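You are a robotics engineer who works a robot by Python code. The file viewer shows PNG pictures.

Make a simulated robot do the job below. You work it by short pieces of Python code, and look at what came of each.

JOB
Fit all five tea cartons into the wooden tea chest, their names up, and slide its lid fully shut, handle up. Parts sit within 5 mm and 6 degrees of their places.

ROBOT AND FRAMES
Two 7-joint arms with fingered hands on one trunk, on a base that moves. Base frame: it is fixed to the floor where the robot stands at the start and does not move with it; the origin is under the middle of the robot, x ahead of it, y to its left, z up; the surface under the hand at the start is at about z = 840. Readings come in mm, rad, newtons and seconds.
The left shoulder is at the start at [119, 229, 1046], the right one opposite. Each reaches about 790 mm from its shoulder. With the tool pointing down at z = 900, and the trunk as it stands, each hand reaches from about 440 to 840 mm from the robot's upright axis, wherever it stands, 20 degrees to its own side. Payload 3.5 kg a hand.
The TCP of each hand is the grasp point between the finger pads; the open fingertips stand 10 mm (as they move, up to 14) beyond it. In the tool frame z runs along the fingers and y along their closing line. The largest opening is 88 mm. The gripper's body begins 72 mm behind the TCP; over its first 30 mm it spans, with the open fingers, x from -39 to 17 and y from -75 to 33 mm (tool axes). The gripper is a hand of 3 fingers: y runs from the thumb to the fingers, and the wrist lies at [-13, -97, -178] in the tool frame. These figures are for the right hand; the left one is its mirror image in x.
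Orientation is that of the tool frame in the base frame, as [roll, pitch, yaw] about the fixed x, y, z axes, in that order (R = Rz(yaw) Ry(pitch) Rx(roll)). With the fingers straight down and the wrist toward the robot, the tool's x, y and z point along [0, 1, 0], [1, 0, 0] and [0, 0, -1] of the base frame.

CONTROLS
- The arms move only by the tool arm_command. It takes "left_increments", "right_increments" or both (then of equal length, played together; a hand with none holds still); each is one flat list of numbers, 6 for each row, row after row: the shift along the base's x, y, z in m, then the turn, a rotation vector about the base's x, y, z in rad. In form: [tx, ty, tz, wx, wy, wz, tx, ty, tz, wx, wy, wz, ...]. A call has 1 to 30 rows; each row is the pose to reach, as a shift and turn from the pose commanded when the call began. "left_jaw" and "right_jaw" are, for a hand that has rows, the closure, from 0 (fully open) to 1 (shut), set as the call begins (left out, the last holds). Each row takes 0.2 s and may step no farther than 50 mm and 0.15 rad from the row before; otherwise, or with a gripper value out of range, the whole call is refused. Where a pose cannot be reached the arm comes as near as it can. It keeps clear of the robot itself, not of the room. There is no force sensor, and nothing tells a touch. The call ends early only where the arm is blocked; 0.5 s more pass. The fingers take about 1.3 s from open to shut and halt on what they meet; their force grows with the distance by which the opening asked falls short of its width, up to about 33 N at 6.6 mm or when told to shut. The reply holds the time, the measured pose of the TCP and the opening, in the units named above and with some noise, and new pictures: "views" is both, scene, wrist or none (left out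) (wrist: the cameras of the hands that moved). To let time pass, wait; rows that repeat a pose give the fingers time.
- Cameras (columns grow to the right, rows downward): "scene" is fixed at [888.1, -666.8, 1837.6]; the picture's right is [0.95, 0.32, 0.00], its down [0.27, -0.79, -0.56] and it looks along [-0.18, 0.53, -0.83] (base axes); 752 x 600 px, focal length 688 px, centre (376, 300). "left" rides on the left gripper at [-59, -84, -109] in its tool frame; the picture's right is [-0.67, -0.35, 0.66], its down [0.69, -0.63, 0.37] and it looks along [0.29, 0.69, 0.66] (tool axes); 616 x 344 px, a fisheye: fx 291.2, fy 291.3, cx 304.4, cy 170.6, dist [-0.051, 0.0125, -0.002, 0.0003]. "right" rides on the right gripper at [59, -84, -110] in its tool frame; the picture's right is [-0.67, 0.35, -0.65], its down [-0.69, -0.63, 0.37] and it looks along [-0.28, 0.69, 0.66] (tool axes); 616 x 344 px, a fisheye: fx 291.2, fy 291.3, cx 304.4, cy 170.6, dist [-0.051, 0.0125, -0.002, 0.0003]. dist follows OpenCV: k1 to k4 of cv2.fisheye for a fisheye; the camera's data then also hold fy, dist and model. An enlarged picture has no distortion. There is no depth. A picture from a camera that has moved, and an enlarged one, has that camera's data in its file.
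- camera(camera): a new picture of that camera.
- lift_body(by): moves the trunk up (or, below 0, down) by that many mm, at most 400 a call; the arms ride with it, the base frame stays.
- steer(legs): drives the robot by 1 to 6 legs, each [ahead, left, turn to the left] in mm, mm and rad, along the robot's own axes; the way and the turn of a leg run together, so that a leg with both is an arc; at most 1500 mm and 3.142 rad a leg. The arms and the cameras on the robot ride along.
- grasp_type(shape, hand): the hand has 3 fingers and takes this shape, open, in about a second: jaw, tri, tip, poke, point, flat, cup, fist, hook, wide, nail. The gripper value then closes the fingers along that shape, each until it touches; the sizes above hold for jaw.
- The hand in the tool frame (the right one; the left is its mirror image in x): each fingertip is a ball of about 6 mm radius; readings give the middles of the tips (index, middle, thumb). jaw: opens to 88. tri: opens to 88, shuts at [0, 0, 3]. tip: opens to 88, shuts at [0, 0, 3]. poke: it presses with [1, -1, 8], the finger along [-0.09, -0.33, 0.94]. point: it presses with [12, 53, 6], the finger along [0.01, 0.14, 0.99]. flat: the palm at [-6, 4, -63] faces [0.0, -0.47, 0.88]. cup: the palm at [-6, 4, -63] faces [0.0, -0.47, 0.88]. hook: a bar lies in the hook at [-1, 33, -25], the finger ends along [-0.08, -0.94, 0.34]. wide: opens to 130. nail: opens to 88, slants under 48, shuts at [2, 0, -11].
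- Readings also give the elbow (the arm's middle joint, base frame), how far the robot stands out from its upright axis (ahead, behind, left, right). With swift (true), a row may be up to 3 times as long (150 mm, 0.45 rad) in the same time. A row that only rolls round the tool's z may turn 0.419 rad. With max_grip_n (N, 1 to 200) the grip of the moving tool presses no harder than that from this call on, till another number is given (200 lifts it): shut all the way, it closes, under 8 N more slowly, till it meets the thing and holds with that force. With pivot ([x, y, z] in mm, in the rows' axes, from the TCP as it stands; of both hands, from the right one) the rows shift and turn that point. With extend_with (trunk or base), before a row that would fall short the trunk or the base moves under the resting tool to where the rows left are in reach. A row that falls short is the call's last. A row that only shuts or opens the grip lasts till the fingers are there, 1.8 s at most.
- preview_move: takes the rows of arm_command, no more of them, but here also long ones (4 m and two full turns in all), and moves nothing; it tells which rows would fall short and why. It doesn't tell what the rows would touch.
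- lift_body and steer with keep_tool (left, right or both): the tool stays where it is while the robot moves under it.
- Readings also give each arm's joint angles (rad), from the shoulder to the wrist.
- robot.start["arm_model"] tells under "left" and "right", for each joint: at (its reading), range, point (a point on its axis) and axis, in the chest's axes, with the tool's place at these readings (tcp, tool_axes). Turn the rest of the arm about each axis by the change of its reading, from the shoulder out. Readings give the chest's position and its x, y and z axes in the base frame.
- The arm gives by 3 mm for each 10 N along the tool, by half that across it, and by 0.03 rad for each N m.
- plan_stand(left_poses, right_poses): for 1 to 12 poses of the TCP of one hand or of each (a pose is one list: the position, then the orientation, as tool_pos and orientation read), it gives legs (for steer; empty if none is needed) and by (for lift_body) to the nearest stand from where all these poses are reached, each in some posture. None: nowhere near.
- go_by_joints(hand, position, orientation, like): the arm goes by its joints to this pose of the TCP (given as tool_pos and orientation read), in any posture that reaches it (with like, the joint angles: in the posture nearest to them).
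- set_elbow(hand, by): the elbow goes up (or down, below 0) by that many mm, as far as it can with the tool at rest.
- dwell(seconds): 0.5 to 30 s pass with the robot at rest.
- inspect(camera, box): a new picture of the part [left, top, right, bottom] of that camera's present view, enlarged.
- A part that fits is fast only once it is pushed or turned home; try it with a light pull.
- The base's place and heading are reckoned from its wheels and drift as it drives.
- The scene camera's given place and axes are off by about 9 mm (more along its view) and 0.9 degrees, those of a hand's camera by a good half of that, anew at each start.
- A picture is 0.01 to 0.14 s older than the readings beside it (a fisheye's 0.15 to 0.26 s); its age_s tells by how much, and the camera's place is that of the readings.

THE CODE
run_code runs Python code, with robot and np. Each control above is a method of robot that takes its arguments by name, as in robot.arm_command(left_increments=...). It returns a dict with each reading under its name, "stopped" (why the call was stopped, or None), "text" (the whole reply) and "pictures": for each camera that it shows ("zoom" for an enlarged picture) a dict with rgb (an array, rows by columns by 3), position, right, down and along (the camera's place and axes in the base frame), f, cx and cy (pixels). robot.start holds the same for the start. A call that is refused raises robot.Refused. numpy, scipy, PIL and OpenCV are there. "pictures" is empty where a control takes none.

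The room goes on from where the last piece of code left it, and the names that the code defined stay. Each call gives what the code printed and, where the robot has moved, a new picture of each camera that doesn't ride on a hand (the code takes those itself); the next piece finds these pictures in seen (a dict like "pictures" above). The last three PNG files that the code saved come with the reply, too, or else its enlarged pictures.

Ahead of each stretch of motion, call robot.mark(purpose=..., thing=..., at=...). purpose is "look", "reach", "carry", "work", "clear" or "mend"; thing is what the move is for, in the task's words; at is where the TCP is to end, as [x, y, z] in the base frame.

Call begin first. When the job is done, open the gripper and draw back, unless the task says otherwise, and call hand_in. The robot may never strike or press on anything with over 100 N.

Request:
begin()

```text
The code runs in /workdir/runs/start0.
clock: 0.0
left_tool_pos: [431.5, 51.4, 1125.6]
left_orientation: [-3.139, 0.0, 1.571]
left_grip_width: 87.7
left_shape: jaw
left_fingertips: [[-4.8, 49.1, 1.8], [9.5, 49.9, 2.7], [-0.3, -50.3, 0.9]]
left_joint angles: [2.628, 1.063, -1.365, 1.97, 2.445, -1.99, 2.143]
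left_elbow: [302.9, 346.4, 1254.4]
right_tool_pos: [420.7, -250.7, 1184.3]
right_orientation: [-3.141, 0.001, 1.57]
right_grip_width: 87.6
right_shape: jaw
right_fingertips: [[4.8, 48.9, 1.8], [-8.7, 51.1, 3.2], [0.2, -49.4, 1.3]]
right_joint angles: [2.525, 1.595, -1.171, 1.948, -2.124, 2.288, -3.011]
right_elbow: [222.4, -470.0, 1194.8]
trunk travel left (down, up): [-114.0, 340.0]
robot x, y, heading: [0.4, -0.8, 0.003]
stands out: [495.0, 239.0, 403.0, 539.0]
chest position: [64.1, 0.3, 1026.4]
chest axes: [[0.953, 0.0002, -0.3031], [0.0, 1.0, 0.0007], [0.3031, -0.0007, 0.953]]
at 0 s; pictures: scene
```

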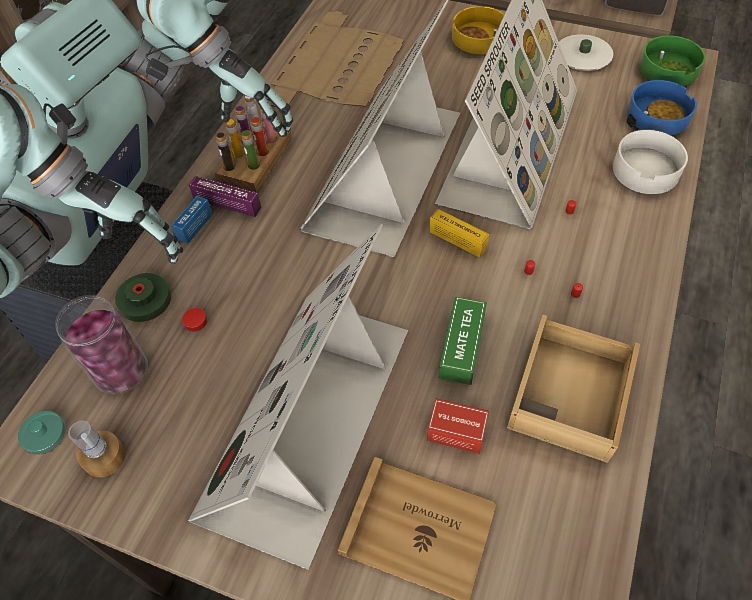

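```python
import numpy as np, cv2
from PIL import Image
print(robot.start.keys())
print(robot.start['text'])
p=robot.start['pictures']['scene']
print({k:v for k,v in p.items() if k!='rgb'})
print(robot.start['arm_model'])
r=robot.inspect(camera='scene',box=[490,300,660,470])
print({k:v for k,v in r['pictures']['zoom'].items() if k!='rgb'}, r['pictures']['zoom']['rgb'].shape)
r=robot.inspect(camera='scene',box=[400,280,530,470])
r=robot.inspect(camera='scene',box=[320,440,520,600])
```

```text
dict_keys(['stopped', 'text', 'clock', 'left_tool_pos', 'left_orientation', 'left_grip_width', 'left_shape', 'left_fingertips', 'left_joint angles', 'left_elbow', 'right_tool_pos', 'right_orientation', 'right_grip_width', 'right_shape', 'right_fingertips', 'right_joint angles', 'right_elbow', 'trunk travel left (down, up)', 'robot x, y, heading', 'stands out', 'chest position', 'chest axes', 'pictures', 'arm_model'])
clock: 0.0
left_tool_pos: [431.5, 51.4, 1125.6]
left_orientation: [-3.139, 0.0, 1.571]
left_grip_width: 87.7
left_shape: jaw
left_fingertips: [[-4.8, 49.1, 1.8], [9.5, 49.9, 2.7], [-0.3, -50.3, 0.9]]
left_joint angles: [2.628, 1.063, -1.365, 1.97, 2.445, -1.99, 2.143]
left_elbow: [302.9, 346.4, 1254.4]
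right_tool_pos: [420.7, -250.7, 1184.3]
right_orientation: [-3.141, 0.001, 1.57]
right_grip_width: 87.6
right_shape: jaw
right_fingertips: [[4.8, 48.9, 1.8], [-8.7, 51.1, 3.2], [0.2, -49.4, 1.3]]
right_joint angles: [2.525, 1.595, -1.171, 1.948, -2.124, 2.288, -3.011]
right_elbow: [222.4, -470.0, 1194.8]
trunk travel left (down, up): [-114.0, 340.0]
robot x, y, heading: [0.4, -0.8, 0.003]
stands out: [495.0, 239.0, 403.0, 539.0]
chest position: [64.1, 0.3, 1026.4]
chest axes: [[0.953, 0.0002, -0.3031], [0.0, 1.0, 0.0007], [0.3031, -0.0007, 0.953]]
{'position': array([ 888.1, -666.8, 1837.6]), 'right': array([0.9468, 0.3217, 0.    ]), 'down': array([ 0.2674, -0.787 , -0.556 ]), 'along': array([-0.1789,  0.5265, -0.8312]), 'f': 687.7, 'cx': 376.0, 'cy': 300.0, 'age_s': 0.102}
{'left': {'at': [2.62847, 1.06343, -1.36537, 1.97083, 2.44538, -1.98985, 2.14344], 'range': [[-1.15192, 2.96706], [-0.40143, 2.56563], [-2.56563, 2.56563], [0.03491, 2.51327], [-2.86234, 2.86234], [-2.86234, 2.86234], [-3.00197, 3.00197]], 'point': [[36.0, 173.7, 0.2], [45.7, 230.1, 35.8], [77.5, 273.1, 108.7], [156.0, 347.8, 291.7], [167.4, 259.5, 327.5], [168.1, 66.1, 347.3], [213.1, 66.1, 315.5]], 'axis': [[0.0009, -0.9555, -0.2949], [-0.8729, -0.1446, 0.4659], [-0.3519, -0.475, -0.8066], [0.9235, -0.0356, -0.3819], [-0.0036, 0.9949, -0.1014], [-0.8284, 0.4685, -0.3071], [-0.8171, 0.0006, 0.5765]], 'slides': [False, False, False, False, False, False, False], 'tcp': [314.7, 53.3, 207.6], 'tool_axes': [[-0.0004, 1.0, -0.0015], [0.9521, 0.0008, 0.3057], [0.3057, -0.0013, -0.9521]]}, 'right': {'at': [2.52549, 1.59593, -1.17059, 1.94709, -2.12459, 2.28778, -3.01104], 'range': [[-1.15192, 2.96706], [-0.40143, 2.56563], [-2.56563, 2.56563], [0.03491, 2.51327], [-2.86234, 2.86234], [-2.86234, 2.86234], [-3.00197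, 3.00197]], 'point': [[35.9, -172.3, 0.5], [47.3, -229.0, 35.1], [61.3, -306.1, 80.0], [99.5, -471.0, 208.9], [116.7, -415.5, 285.2], [140.2, -260.6, 400.2], [185.2, -260.6, 368.5]], 'axis': [[-0.0013, -0.9551, 0.2962], [0.8181, -0.1713, -0.549], [0.1549, -0.8537, 0.4972], [-0.9692, -0.0338, 0.2438], [0.121, 0.797, 0.5917], [0.3441, 0.8582, -0.381], [0.8173, -0.0006, -0.5762]], 'slides': [False, False, False, False, False, False, False], 'tcp': [286.9, -248.1, 260.6], 'tool_axes': [[0.0003, 1.0, -0.0007], [0.9521, -0.0001, 0.3059], [0.3059, -0.0007, -0.9521]]}}
{'position': array([ 888.1, -666.8, 1837.6]), 'right': array([0.9468, 0.3217, 0.    ]), 'down': array([ 0.2674, -0.787 , -0.556 ]), 'along': array([-0.1789,  0.5265, -0.8312]), 'f': 2427.3, 'cx': -326.4, 'cy': 0.0, 'age_s': 0.102} (600, 752, 3)
at 0 s; pictures: 002_zoom.png, 003_zoom.png, 004_zoom.png
```

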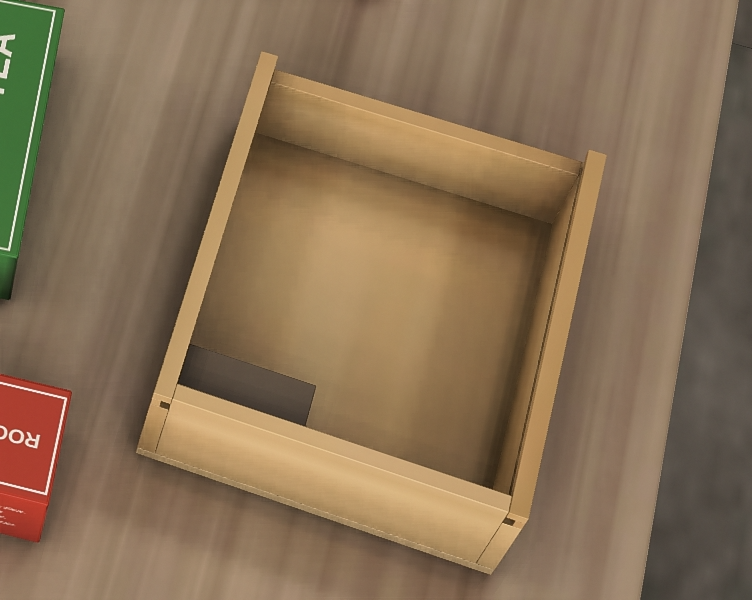

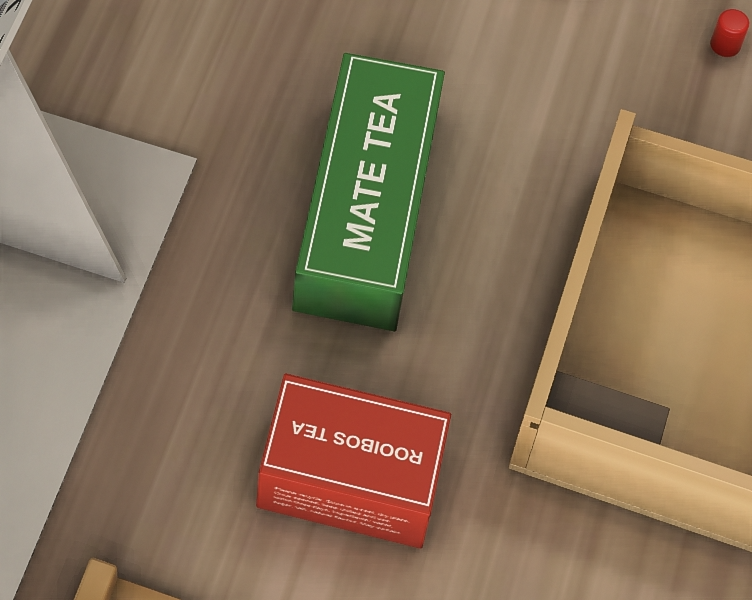

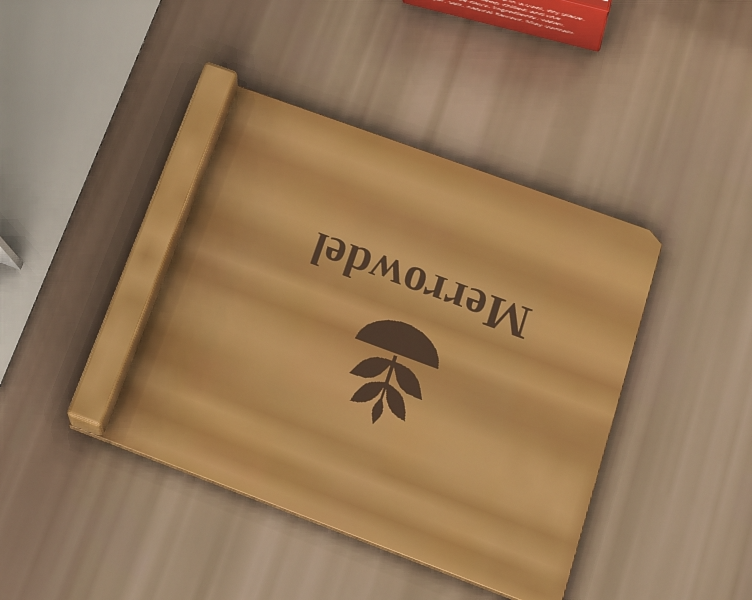

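```python
r=robot.inspect(camera='scene',box=[160,160,280,260])
r=robot.inspect(camera='scene',box=[410,190,510,270])
r=robot.inspect(camera='scene',box=[500,375,625,475])
```

```text
at 0 s; pictures: 005_zoom.png, 006_zoom.png, 007_zoom.png
```

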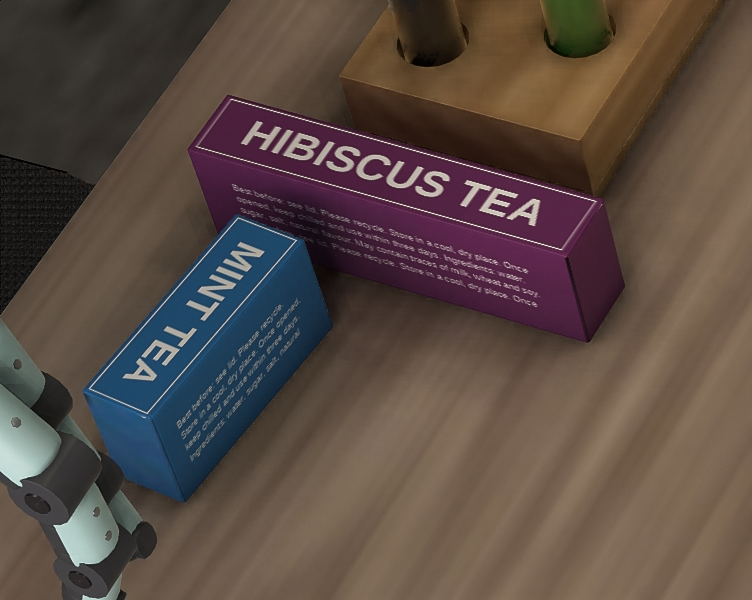

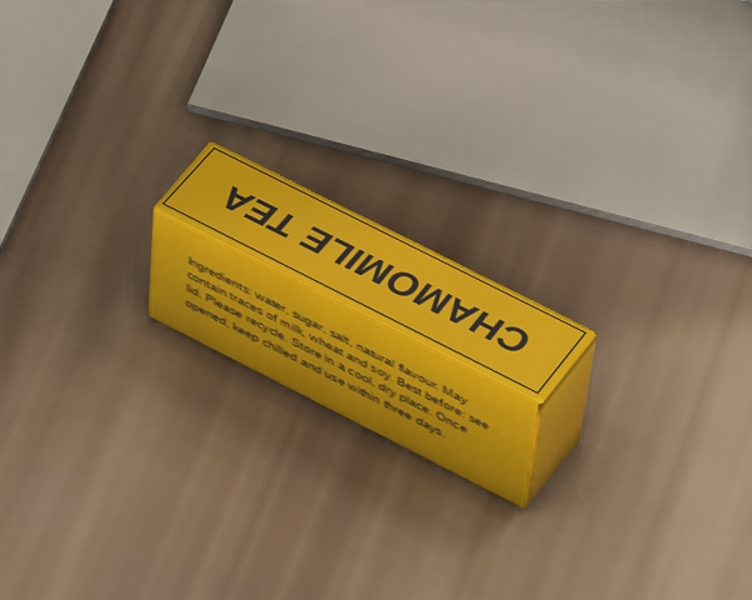

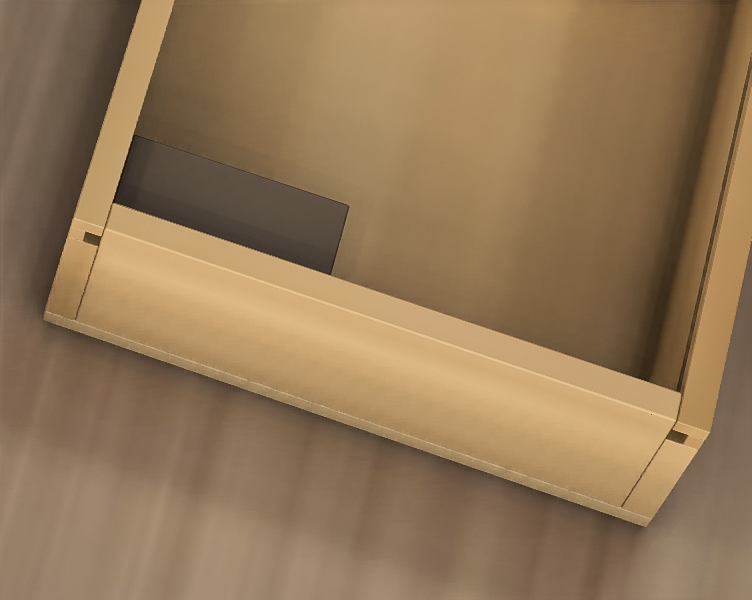

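```python
import os
for c in ['left','right']:
    r=robot.camera(camera=c)
    p=r['pictures'][c]
    print({k:v for k,v in p.items() if k!='rgb'})
    Image.fromarray(p['rgb']).resize((1232,688),Image.LANCZOS).save(f'{c}.png')
```

```text
{'position': array([ 348.1,   -7.8, 1235.1]), 'right': array([-0.3483, -0.6699, -0.6557]), 'down': array([-0.63  ,  0.6853, -0.3654]), 'along': array([ 0.6941,  0.2858, -0.6606]), 'f': 291.2, 'cx': 304.4, 'cy': 170.6, 'fy': 291.3, 'dist': array([-0.051 ,  0.0125, -0.002 ,  0.0003]), 'model': 'fisheye', 'age_s': 0.194}
{'position': array([ 338.2, -190.3, 1294.9]), 'right': array([ 0.3479, -0.6706,  0.6553]), 'down': array([-0.6305, -0.6845, -0.3658]), 'along': array([ 0.6939, -0.2859, -0.6609]), 'f': 291.2, 'cx': 304.4, 'cy': 170.6, 'fy': 291.3, 'dist': array([-0.051 ,  0.0125, -0.002 ,  0.0003]), 'model': 'fisheye', 'age_s': 0.245}
at 0 s; pictures: left.png, right.png
```

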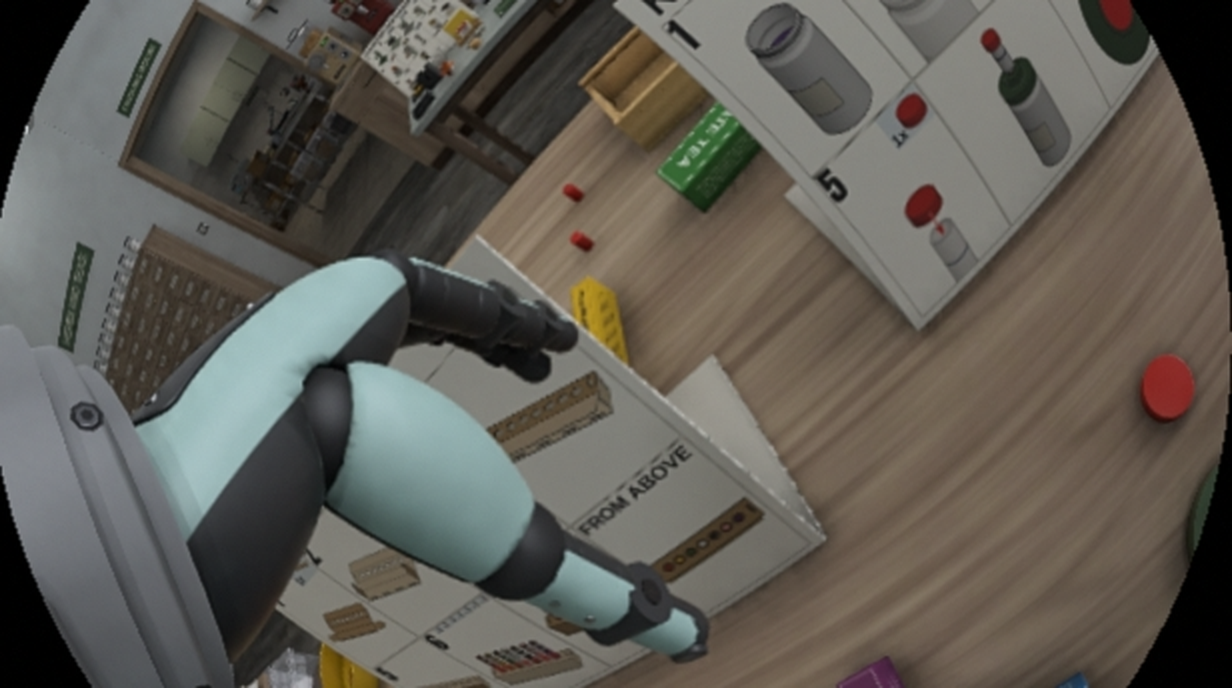

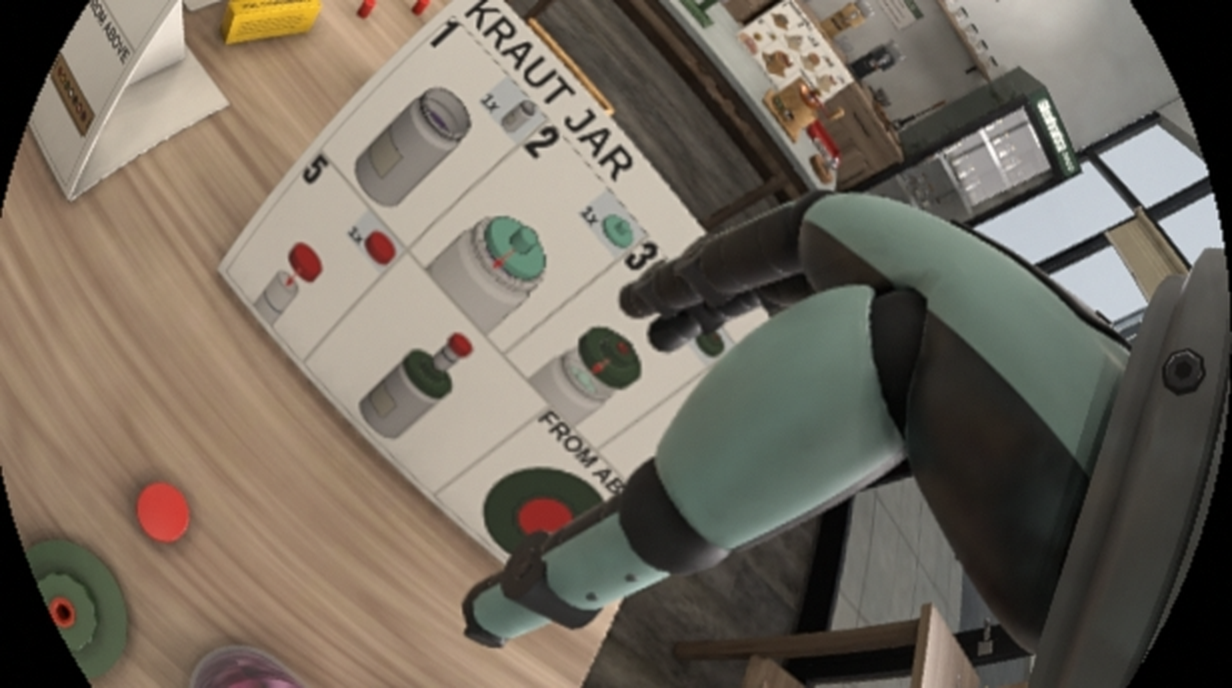

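```python
def ray(p,u,v):
    if p.get('model')=='fisheye':
        K=np.array([[p['f'],0,p['cx']],[0,p['fy'],p['cy']],[0,0,1.]])
        x,y=cv2.fisheye.undistortPoints(np.array([[[u,v]]],float),K,np.array(p['dist'],float))[0,0]
    else:
        x=(u-p['cx'])/p['f']; y=(v-p['cy'])/p.get('fy',p['f'])
    d=np.array(p['along'])+x*np.array(p['right'])+y*np.array(p['down'])
    return d/np.linalg.norm(d)
def hit(p,u,v,z):
    d=ray(p,u,v); o=np.array(p['position']); return o+d*(z-o[2])/d[2]
def proj(p,X):
    X=np.atleast_2d(np.array(X,float))-np.array(p['position'])
    c=np.stack([X@np.array(p['right']),X@np.array(p['down']),X@np.array(p['along'])],1)
    if p.get('model')=='fisheye':
        r=np.hypot(c[:,0],c[:,1]); th=np.arctan2(r,c[:,2]); k=p['dist']
        td=th*(1+k[0]*th**2+k[1]*th**4+k[2]*th**6+k[3]*th**8)
        return np.stack([p['cx']+p['f']*td*c[:,0]/r,p['cy']+p['fy']*td*c[:,1]/r],1)
    return np.stack([p['cx']+p['f']*c[:,0]/c[:,2],p['cy']+p.get('fy',p['f'])*c[:,1]/c[:,2]],1)
S0=robot.start['pictures']['scene']
np.set_printoptions(precision=1,suppress=True)
for n,(u,v) in dict(tbl_near_right=(0,497),tbl_near_far=(310,0),tbl_far_left=(717,50),tbl_far_r=(630,598),tbl_edge=(250,598),chest=(570,400),lid=(420,530),mate=(460,360),roo=(458,440),cham=(458,245),hib=(225,205),mint=(193,230),card1a=(190,519),card1b=(307,568),card1c=(408,331),card2a=(302,230),card2b=(393,256),card2c=(458,110),card3a=(436,205),card3b=(530,229)).items():
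    print(n,hit(S0,u,v,840))
# top-down rectified
xs=np.arange(1250,200,-1.0); ys=np.arange(900,-700,-1.0)
X,Y=np.meshgrid(xs,ys,indexing='ij')
uv=proj(S0,np.stack([X.ravel(),Y.ravel(),np.full(X.size,840)],1)).reshape(*X.shape,2).astype(np.float32)
im=cv2.remap(S0['rgb'],uv[...,0],uv[...,1],cv2.INTER_CUBIC)
for x in range(300,1250,100):
    cv2.line(im,(0,1250-x),(1599,1250-x),(255,255,255),1); cv2.putText(im,str(x),(5,1250-x-3),0,0.6,(255,255,0),2)
for y in range(-600,900,100):
    cv2.line(im,(900-y,0),(900-y,1049),(255,255,255),1); cv2.putText(im,str(y),(900-y+3,20),0,0.6,(255,255,0),2)
Image.fromarray(im).save('top.png')
```

```text
tbl_near_right [ 263.7 -540.7  840. ]
tbl_near_far [233.2 755.  840. ]
tbl_far_left [1194.7  874.8  840. ]
tbl_far_r [1154.8 -383.7  840. ]
tbl_edge [ 668.  -549.1  840. ]
chest [1027.1 -116.8  840. ]
lid [ 859.8 -388.4  840. ]
mate [ 842.8 -103.   840. ]
roo [ 875.9 -239.4  840. ]
cham [777.3 129.3 840. ]
hib [327.8  79.8 840. ]
mint [298.2   4.2 840. ]
card1a [ 542.  -479.9  840. ]
card1b [ 726.6 -488.3  840. ]
card1c [745.  -77.3 840. ]
card2a [491.4  69.9 840. ]
card2b [671.7  66.5 840. ]
card2c [682.2 485.  840. ]
card3a [711.9 210.3 840. ]
card3b [895.2 209.6 840. ]
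at 0 s; pictures: top.png
```

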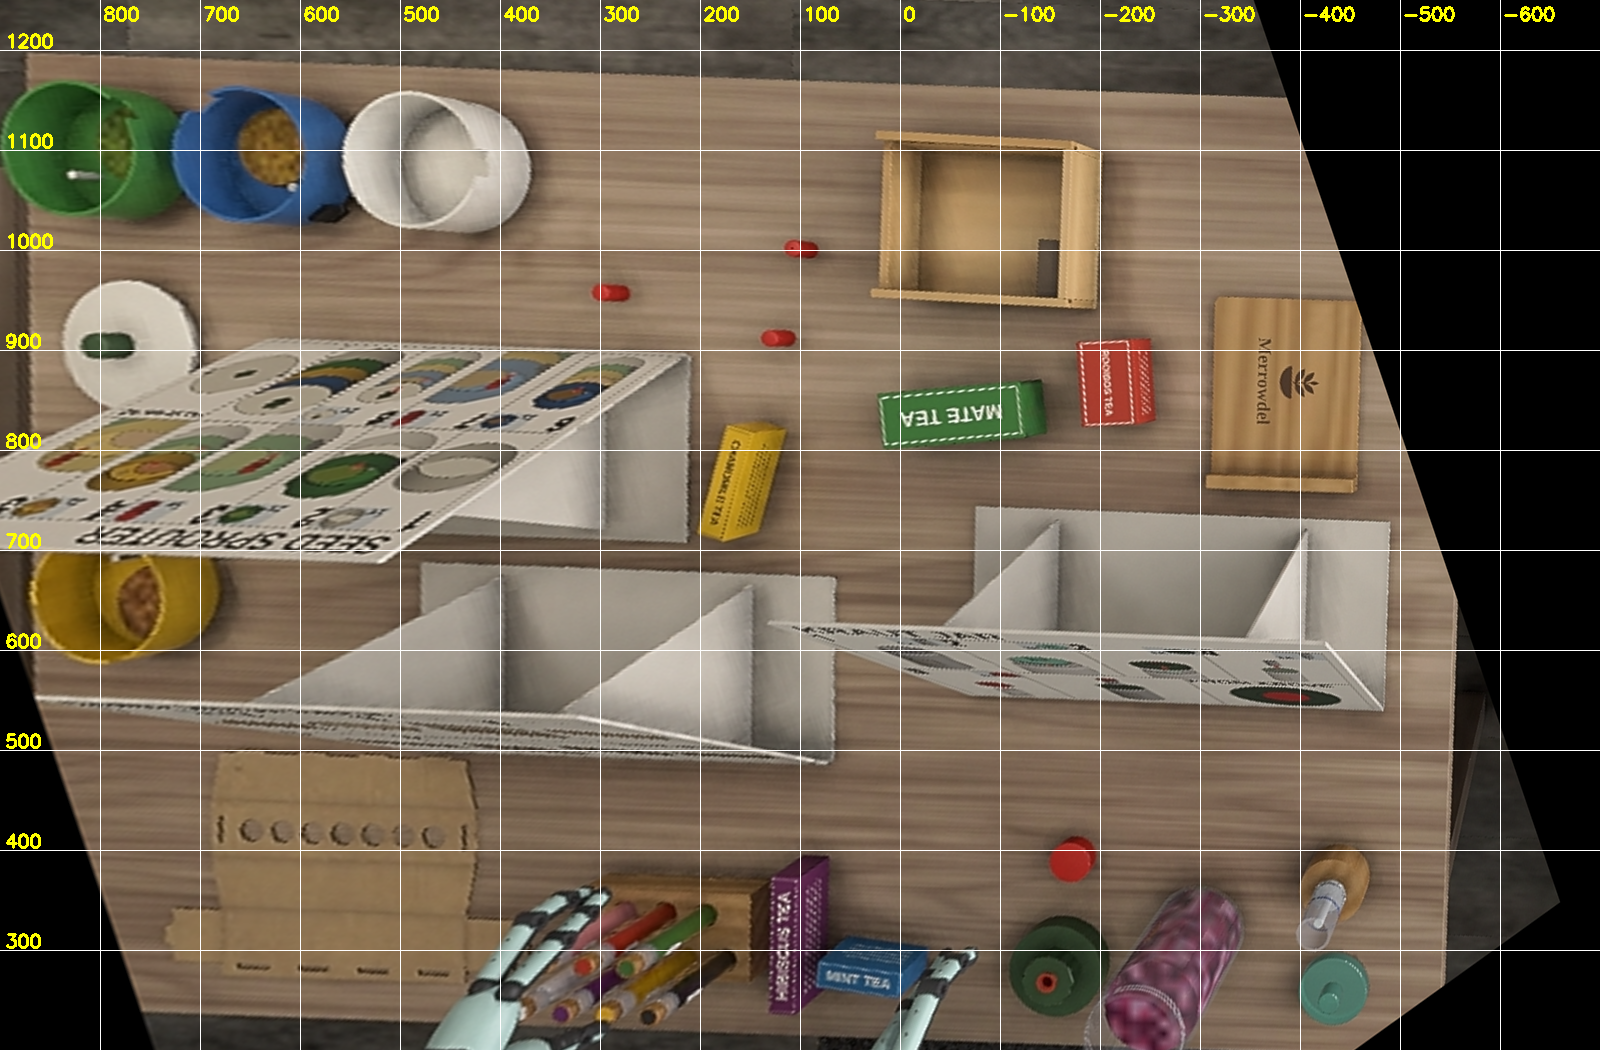

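```python
Z={}
def zoom(cam,cu,cv,w=125,name=None):
    W,H=(752,600) if cam=='scene' else (616,344)
    h=w*H/W
    r=robot.inspect(camera=cam,box=[int(cu-w/2),int(cv-h/2),int(cu+w/2),int(cv+h/2)])
    p=r['pictures']['zoom']
    if name: Z[name]=p
    return p
zoom('scene',462,340,name='mate'); zoom('scene',458,425,name='roo'); zoom('scene',458,233,name='cham')
for k in Z: print(k,Z[k]['f'],Z[k]['cx'],Z[k]['cy'])
```

```text
mate 4137.3 -138.4 62.4
roo 4137.3 -114.3 -449.0
cham 4137.3 -114.3 706.1
at 0 s; pictures: 010_zoom.png, 011_zoom.png, 012_zoom.png
```

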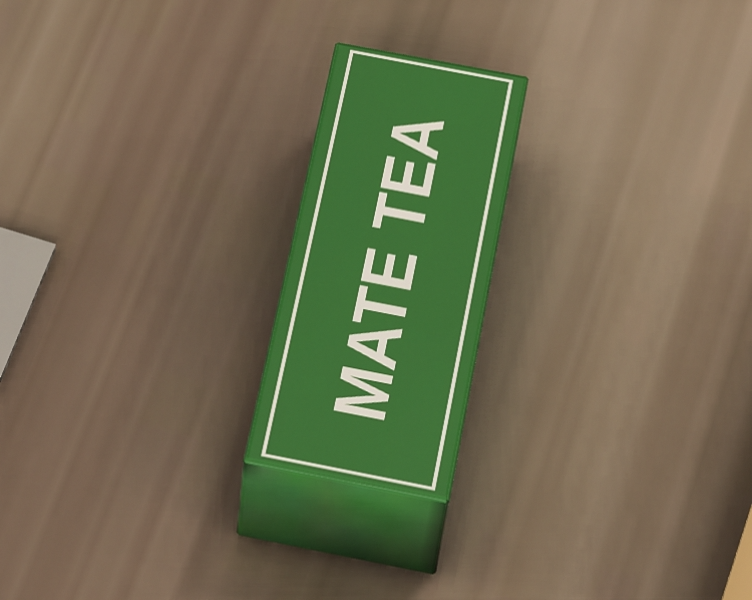

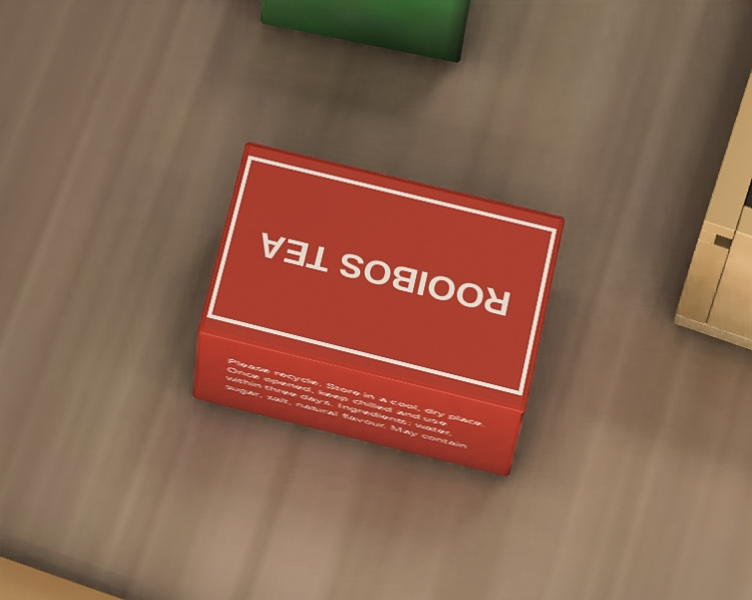

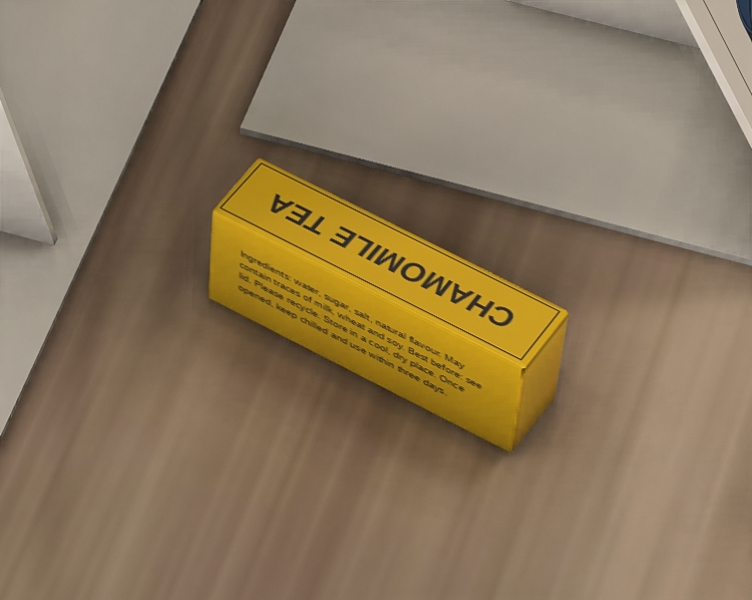

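```python
zoom('scene',220,205,name='near'); zoom('scene',575,388,w=190,name='chest'); zoom('scene',592,350,name='chestfar')
for k in Z: print(k,Z[k]['f'],Z[k]['cx'],Z[k]['cy'])
```

```text
mate 4137.3 -138.4 62.4
roo 4137.3 -114.3 -449.0
cham 4137.3 -114.3 706.1
near 4137.3 1317.5 874.5
chest 2721.9 -411.6 -46.3
chestfar 4137.3 -920.4 2.2
at 0 s; pictures: 013_zoom.png, 014_zoom.png, 015_zoom.png
```

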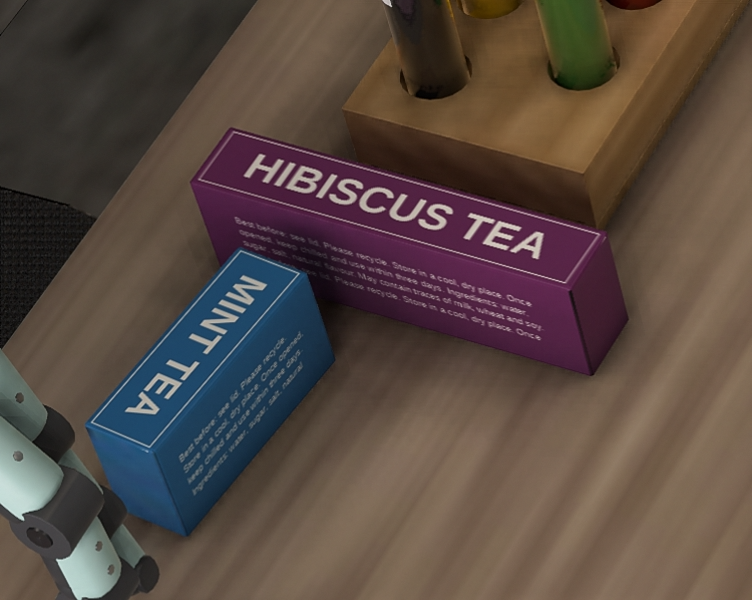

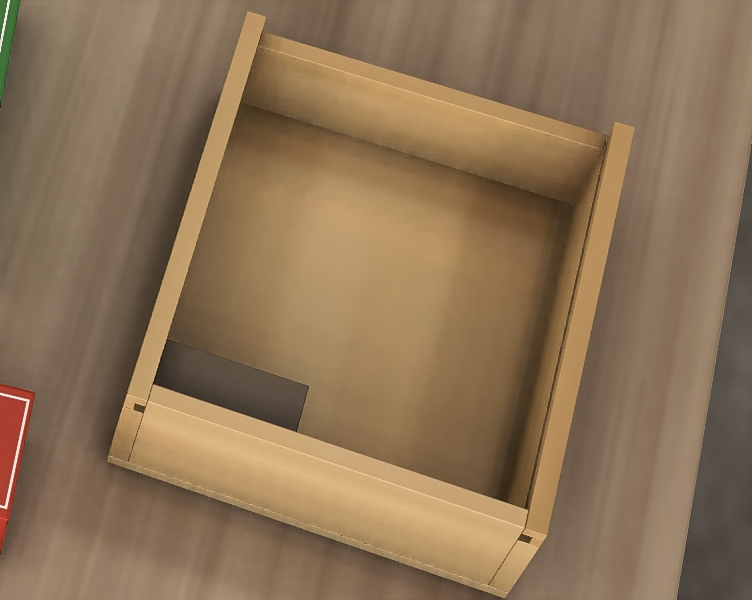

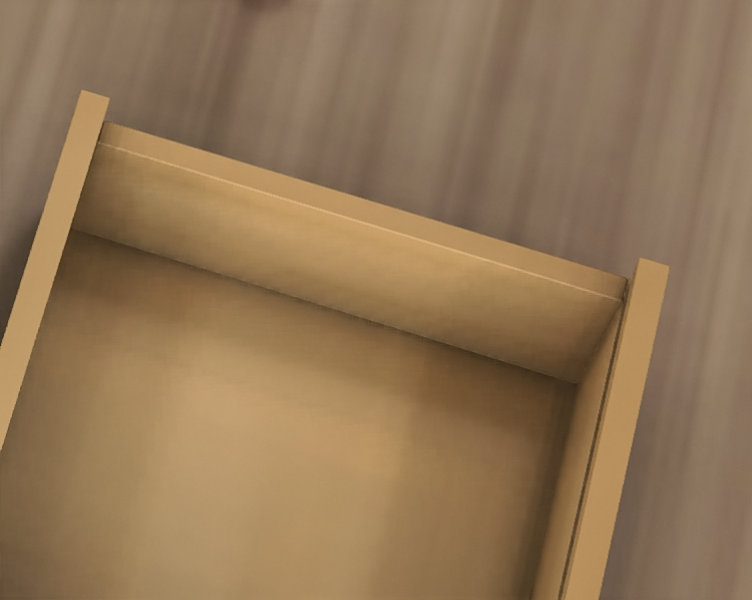

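```python
from scipy.optimize import least_squares
from scipy.spatial.transform import Rotation as Rot
def corners(q,idx,z0=840):
    x,y,a,L,W,H=q
    c,s=np.cos(a),np.sin(a)
    return np.array([[x+c*i*L/2-s*j*W/2,y+s*i*L/2+c*j*W/2,z0+k*H] for i,j,k in idx])
def fitbox(p,obs,q0):
    idx=[o[0] for o in obs]; uv=np.array([o[1] for o in obs],float)
    r=least_squares(lambda q:(proj(p,corners(q,idx))-uv).ravel(),q0)
    return r.x,np.sqrt(np.mean(r.fun**2))
B={}
# local: a = direction of L
B['mate']=fitbox(Z['mate'],[((1,1,1),(336,42)),((1,-1,1),(528,76)),((-1,1,1),(244,462)),((-1,-1,1),(448,502)),((-1,1,0),(236,534)),((-1,-1,0),(435,574))],[840,-70,1.57,130,55,45])
B['roo']=fitbox(Z['roo'],[((-1,1,1),(246,142)),((1,1,1),(565,217)),((-1,-1,1),(199,331)),((1,-1,1),(526,412)),((-1,-1,0),(193,397)),((1,-1,0),(509,476))],[870,-220,0,80,55,45])
B['cham']=fitbox(Z['cham'],[((-1,1,1),(260,158)),((1,1,1),(568,311)),((-1,-1,1),(213,210)),((1,-1,1),(524,370)),((-1,-1,0),(209,298)),((1,-1,0),(511,452)),((1,1,0),(556,393))],[770,140,-0.3,105,27,45])
B['hib']=fitbox(Z['near'],[((-1,1,1),(230,127)),((1,1,1),(607,232)),((-1,-1,1),(190,181)),((1,-1,1),(571,289)),((1,-1,0),(592,376)),((1,1,0),(629,319))],[330,85,0,130,27,45])
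B['mint']=fitbox(Z['near'],[((1,1,1),(240,248)),((1,-1,1),(305,272)),((-1,1,1),(86,425)),((-1,-1,1),(153,452)),((-1,-1,0),(187,536)),((1,-1,0),(336,360))],[300,10,1.57,80,27,45])
for k,(q,e) in B.items(): print(k,q[:2],round(np.degrees(q[2]),1),q[3:],round(e,2))
ch=fitbox(Z['chest'],[((-1,1,1),(247.5,11)),((1,1,1),(634,127)),((-1,-1,1),(127,395)),((1,-1,1),(547,535)),((-1,-1,0),(108,461)),((1,-1,0),(504,597))],[1020,-100,0,160,190,60])
print(ch, np.degrees(ch[0][2]))
q=ch[0]
def loc(X,q=q):
    d=np.array(X)[:2]-q[:2]; c,s=np.cos(q[2]),np.sin(q[2]); return np.array([c*d[0]+s*d[1],-s*d[0]+c*d[1]])
H=840+q[5]
for n,uv in dict(a=(266,16),b=(615,122),c=(153,385),d=(527,510),e=(148,403),f=(524,528)).items(): print(n,loc(hit(Z['chest'],*uv,H)))
for z in range(840,905,5):
    print(z,'block',loc(hit(Z['chest'],308,386,z)),loc(hit(Z['chest'],167,340,z)),'floor',loc(hit(Z['chestfar'],577,383,z)),'lowwall',loc(hit(Z['chestfar'],621,300,z)),loc(hit(Z['chestfar'],627,279,z)))
```

```text
mate [838.2 -76.5] 95.3 [136.7  53.8  40.5] 1.63
roo [ 869.6 -226.4] 3.9 [81.7 53.4 41.5] 1.3
cham [773.9 140.7] -15.4 [107.7  26.8  39.8] 1.84
hib [330.   84.4] -1.1 [132.   25.4  40.8] 1.07
mint [297.7  12.4] 82.1 [79.9 24.7 40.7] 1.46
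(array([1024. , -107.1,   -0. ,  155.8,  183.6,   60. ]), np.float64(2.0687362513075005)) -2.411425354632312
a [-69.9  91.3]
b [71.2 92.3]
c [-71.3 -85. ]
d [ 68.4 -84. ]
e [-71.2 -92.8]
f [ 68.7 -91.3]
840 block [-11.  -32.3] [-68.4 -33. ] floor [73.5 88.4] lowwall [ 80.3 119. ] [ 80.7 126.4]
845 block [-11.5 -35. ] [-68.6 -35.7] floor [72.5 85.2] lowwall [ 79.3 115.6] [ 79.8 122.9]
850 block [-12.  -37.7] [-68.9 -38.3] floor [71.6 81.9] lowwall [ 78.4 112.2] [ 78.8 119.4]
855 block [-12.5 -40.3] [-69.1 -41. ] floor [70.7 78.6] lowwall [ 77.4 108.7] [ 77.8 116. ]
860 block [-13. -43.] [-69.3 -43.7] floor [69.7 75.3] lowwall [ 76.4 105.3] [ 76.9 112.5]
865 block [-13.5 -45.7] [-69.5 -46.3] floor [68.8 72.1] lowwall [ 75.5 101.9] [ 75.9 109. ]
870 block [-14.  -48.4] [-69.7 -49. ] floor [67.9 68.8] lowwall [74.5 98.4] [ 74.9 105.6]
875 block [-14.5 -51. ] [-70.  -51.7] floor [66.9 65.5] lowwall [73.5 95. ] [ 74.  102.1]
880 block [-15.  -53.7] [-70.2 -54.3] floor [66.  62.2] lowwall [72.6 91.6] [73.  98.6]
885 block [-15.5 -56.4] [-70.4 -57. ] floor [65.1 59. ] lowwall [71.6 88.2] [72.  95.2]
890 block [-16. -59.] [-70.6 -59.7] floor [64.2 55.7] lowwall [70.6 84.7] [71.1 91.7]
895 block [-16.5 -61.7] [-70.8 -62.3] floor [63.2 52.4] lowwall [69.7 81.3] [70.1 88.2]
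900 block [-17.1 -64.4] [-71.1 -65. ] floor [62.3 49.1] lowwall [68.7 77.9] [69.1 84.8]
at 0 s; pictures: none, as the robot has not moved
```

```python
pcs={'M':(5,2),'R':(3,2),'C':(4,1),'H':(5,1),'m':(3,1)}
sols=[]
def solve(g,left):
    e=np.argwhere(g=='.')
    if len(e)==0: sols.append(g.copy()); return
    r,c=e[0]
    for k in left:
        for h,w in (pcs[k],pcs[k][::-1]):
            if r+h<=6 and c+w<=5 and (g[r:r+h,c:c+w]=='.').all():
                g2=g.copy(); g2[r:r+h,c:c+w]=k; solve(g2,[x for x in left if x!=k])
g=np.full((6,5),'.'); g[0,:2]='B'; solve(g,list(pcs))
for s in sols: print('\n'.join(''.join(r) for r in s[::-1])); print()
L0=robot.camera(camera='left')['pictures']['left']; R0=robot.camera(camera='right')['pictures']['right']
def plane(p,z,xr,yr,res,grid=500):
    xs=np.arange(xr[1],xr[0],-res); ys=np.arange(yr[1],yr[0],-res)
    X,Y=np.meshgrid(xs,ys,indexing='ij'); P=np.stack([X.ravel(),Y.ravel(),np.full(X.size,z)],1)
    uv=proj(p,P); front=(P-p['position'])@p['along']>0
    uv[~front]=-10
    uv=uv.reshape(*X.shape,2).astype(np.float32)
    im=cv2.remap(p['rgb'],uv[...,0],uv[...,1],cv2.INTER_CUBIC)
    if grid:
        for x in np.arange(np.ceil(xr[0]/grid)*grid,xr[1],grid):
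            v=int(round((xr[1]-x)/res)); cv2.line(im,(0,v),(im.shape[1],v),(255,255,255),1); cv2.putText(im,str(int(x)),(3,v-3),0,0.45,(255,255,0),1)
        for y in np.arange(np.ceil(yr[0]/grid)*grid,yr[1],grid):
            u=int(round((yr[1]-y)/res)); cv2.line(im,(u,0),(u,im.shape[0]),(255,255,255),1); cv2.putText(im,str(int(y)),(u+3,14),0,0.45,(255,255,0),1)
    return im
ims=[plane(p,0,(-1000,4000),(-3000,2500),8.) for p in (S0,L0,R0)]
Image.fromarray(np.clip(np.hstack(ims)*1.6,0,255).astype(np.uint8)).save('floor.png')
def pinview(p,yaw,pitch,f=450,W=1100,H=800):
    a=np.array([np.cos(pitch)*np.cos(yaw),np.cos(pitch)*np.sin(yaw),-np.sin(pitch)]); r=np.array([np.sin(yaw),-np.cos(yaw),0]); d=np.cross(a,r)
    U,V=np.meshgrid(np.arange(W),np.arange(H))
    D=a+((U.ravel()-W/2)/f)[:,None]*r+((V.ravel()-H/2)/f)[:,None]*d
    uv=proj(p,p['position']+D*1000).reshape(H,W,2).astype(np.float32)
    return dict(rgb=cv2.remap(p['rgb'],uv[...,0],uv[...,1],cv2.INTER_CUBIC),position=p['position'],right=r,down=d,along=a,f=f,cx=W/2,cy=H/2)
pv=pinview(R0,-0.9,0.5); Image.fromarray(pv['rgb']).save('rview.png')
pl=pinview(L0,0.4,0.4); Image.fromarray(pl['rgb']).save('lview.png')
```

```text
HHHHH
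mmmMM
RRCMM
RRCMM
RRCMM
BBCMM
at 0 s; pictures: rview.png, lview.png
```

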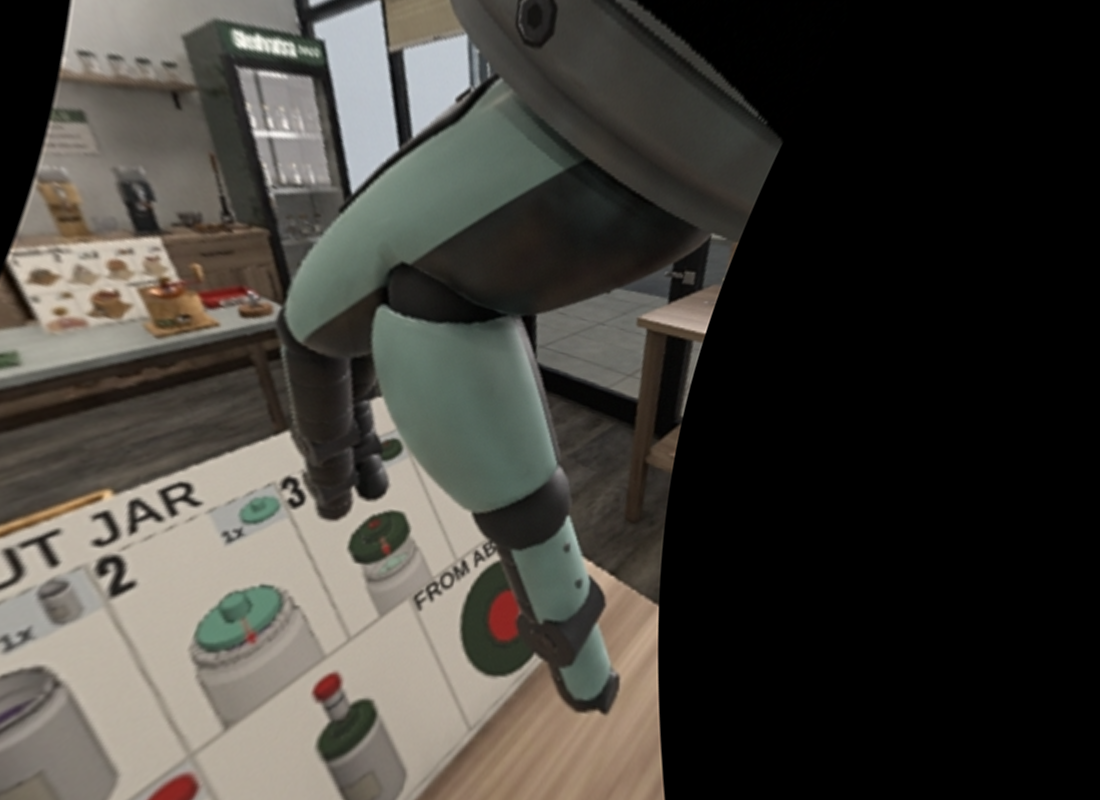

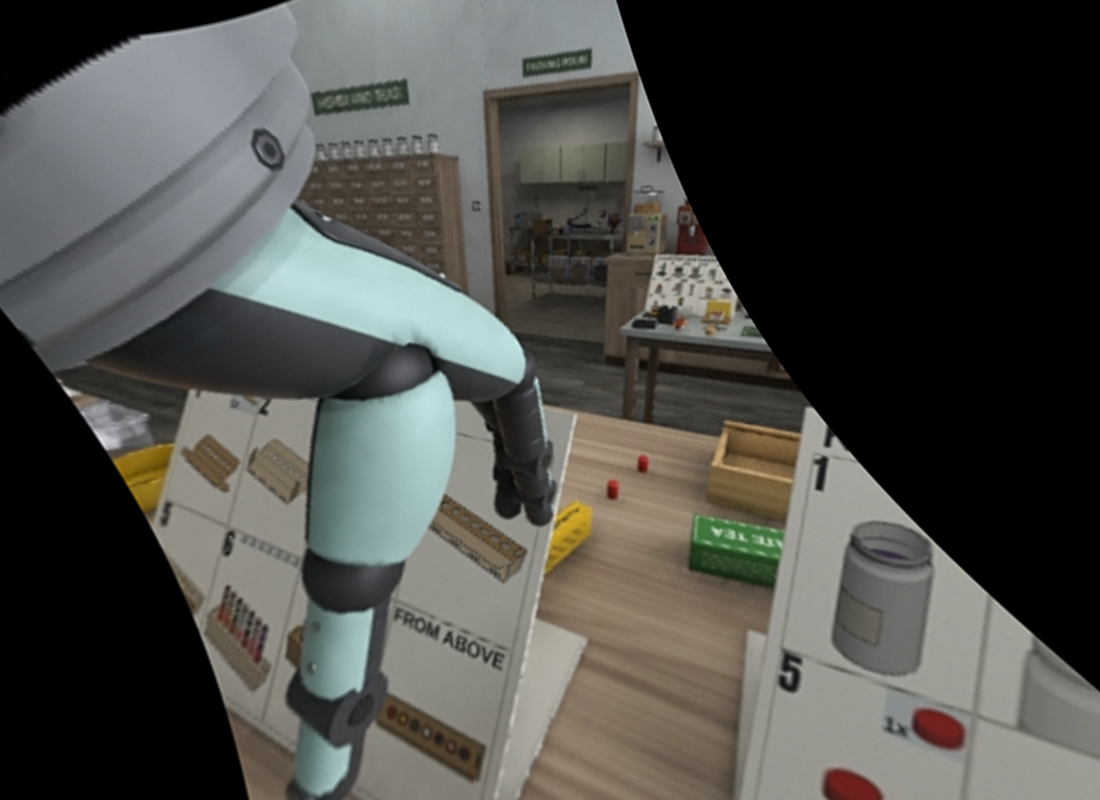

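View /workdir/runs/start0/floor.png

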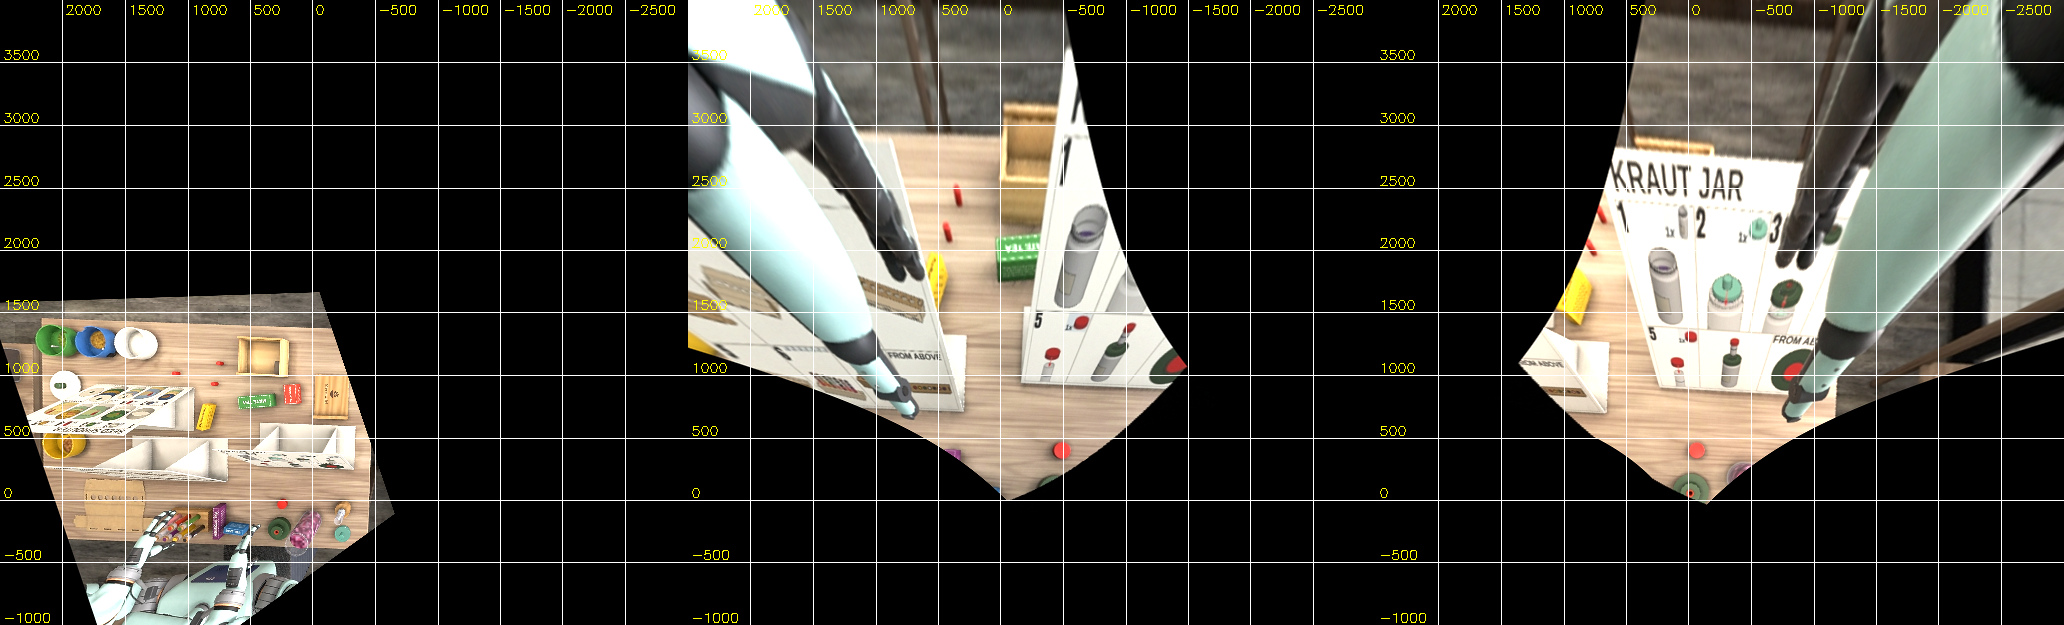

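```python
print('right table leg',hit(pv,633,522,0),'door base',hit(pv,540,392,0),hit(pv,636,428,0))
leg=hit(pv,633,522,0)
d=ray(pv,638,320); t=np.hypot(*(leg-pv['position'])[:2])/np.hypot(*d[:2]); print('top corner',pv['position']+t*d)
for z in (750,840): print(z,'far table', hit(pl,622,329,z),hit(pl,770,345,z),hit(pv,280,318,z),hit(pv,0,392,z))
print(hit(pl,628,420,0),hit(pl,648,423,0),hit(pv,280,428,0))
print('next table',hit(S0,560,22,840),hit(S0,675,33,840))
print(os.getcwd(),os.listdir('.'))
```

```text
right table leg [  916.3 -1454.4     0. ] door base [ 1924.5 -2089.5     0. ] [ 1253.  -2088.6     0. ]
top corner [  968.2 -1429.3   837.3]
750 far table [2270.4  459.7  750. ] [2245.  -135.9  750. ] [2162.7 -843.3  750. ] [2110.  -113.2  750. ]
840 far table [1913.7  373.   840. ] [1893.1 -112.1  840. ] [1861.3 -735.5  840. ] [1817.4 -125.9  840. ]
[2930.8  544.1    0. ] [2936.7  417.6    0. ] [2755.6 -896.2    0. ]
next table [832.7 864.2 840. ] [1097.1  908.9  840. ]
/workdir/runs/start0 ['lview.png', 'now.json', '.link', '.new', 'floor.png', 'top.png', '.mark', 'rview.png', '.shown', 'printed.txt', 'left.png', 'pics', 'right.png']
at 0 s; pictures: none, as the robot has not moved
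```

```python
def Rm(o): return Rot.from_euler('xyz',o).as_matrix()
def tips(r,h): return np.array(r[h+'_tool_pos'])+np.array(r[h+'_fingertips'])@Rm(r[h+'_orientation']).T
st=robot.camera(camera='scene')
print(st['text'])
for h in ('left','right'):
    T=tips(robot.start,h); uv=proj(S0,T); print(h,T,uv)
    p=zoom('scene',*uv.mean(0),name='tips'+h)
    im=p['rgb'].copy()
    for u,v in proj(p,T): cv2.circle(im,(int(u),int(v)),int(6*p['f']/950),(255,0,0),1)
    print(proj(p,T))
    Image.fromarray(im).save(f'tips{h}.png')
```

```text
taken
left [[ 480.6   46.6 1123.7]
 [ 481.4   60.9 1122.8]
 [ 381.2   51.1 1124.8]] [[272.8 119.5]
 [277.1 114. ]
 [214.6 102.8]]
[[486.2 348.1]
 [512.1 315. ]
 [136.1 247.8]]
right [[ 469.6 -245.9 1182.5]
 [ 471.8 -259.4 1181.1]
 [ 371.3 -250.5 1183. ]] [[162.7 235.5]
 [159.2 244.9]
 [ 90.4 218.1]]
[[533.2 321. ]
 [512.2 377.3]
 [ 99.4 216.6]]
at 0 s; pictures: tipsleft.png, tipsright.png
```

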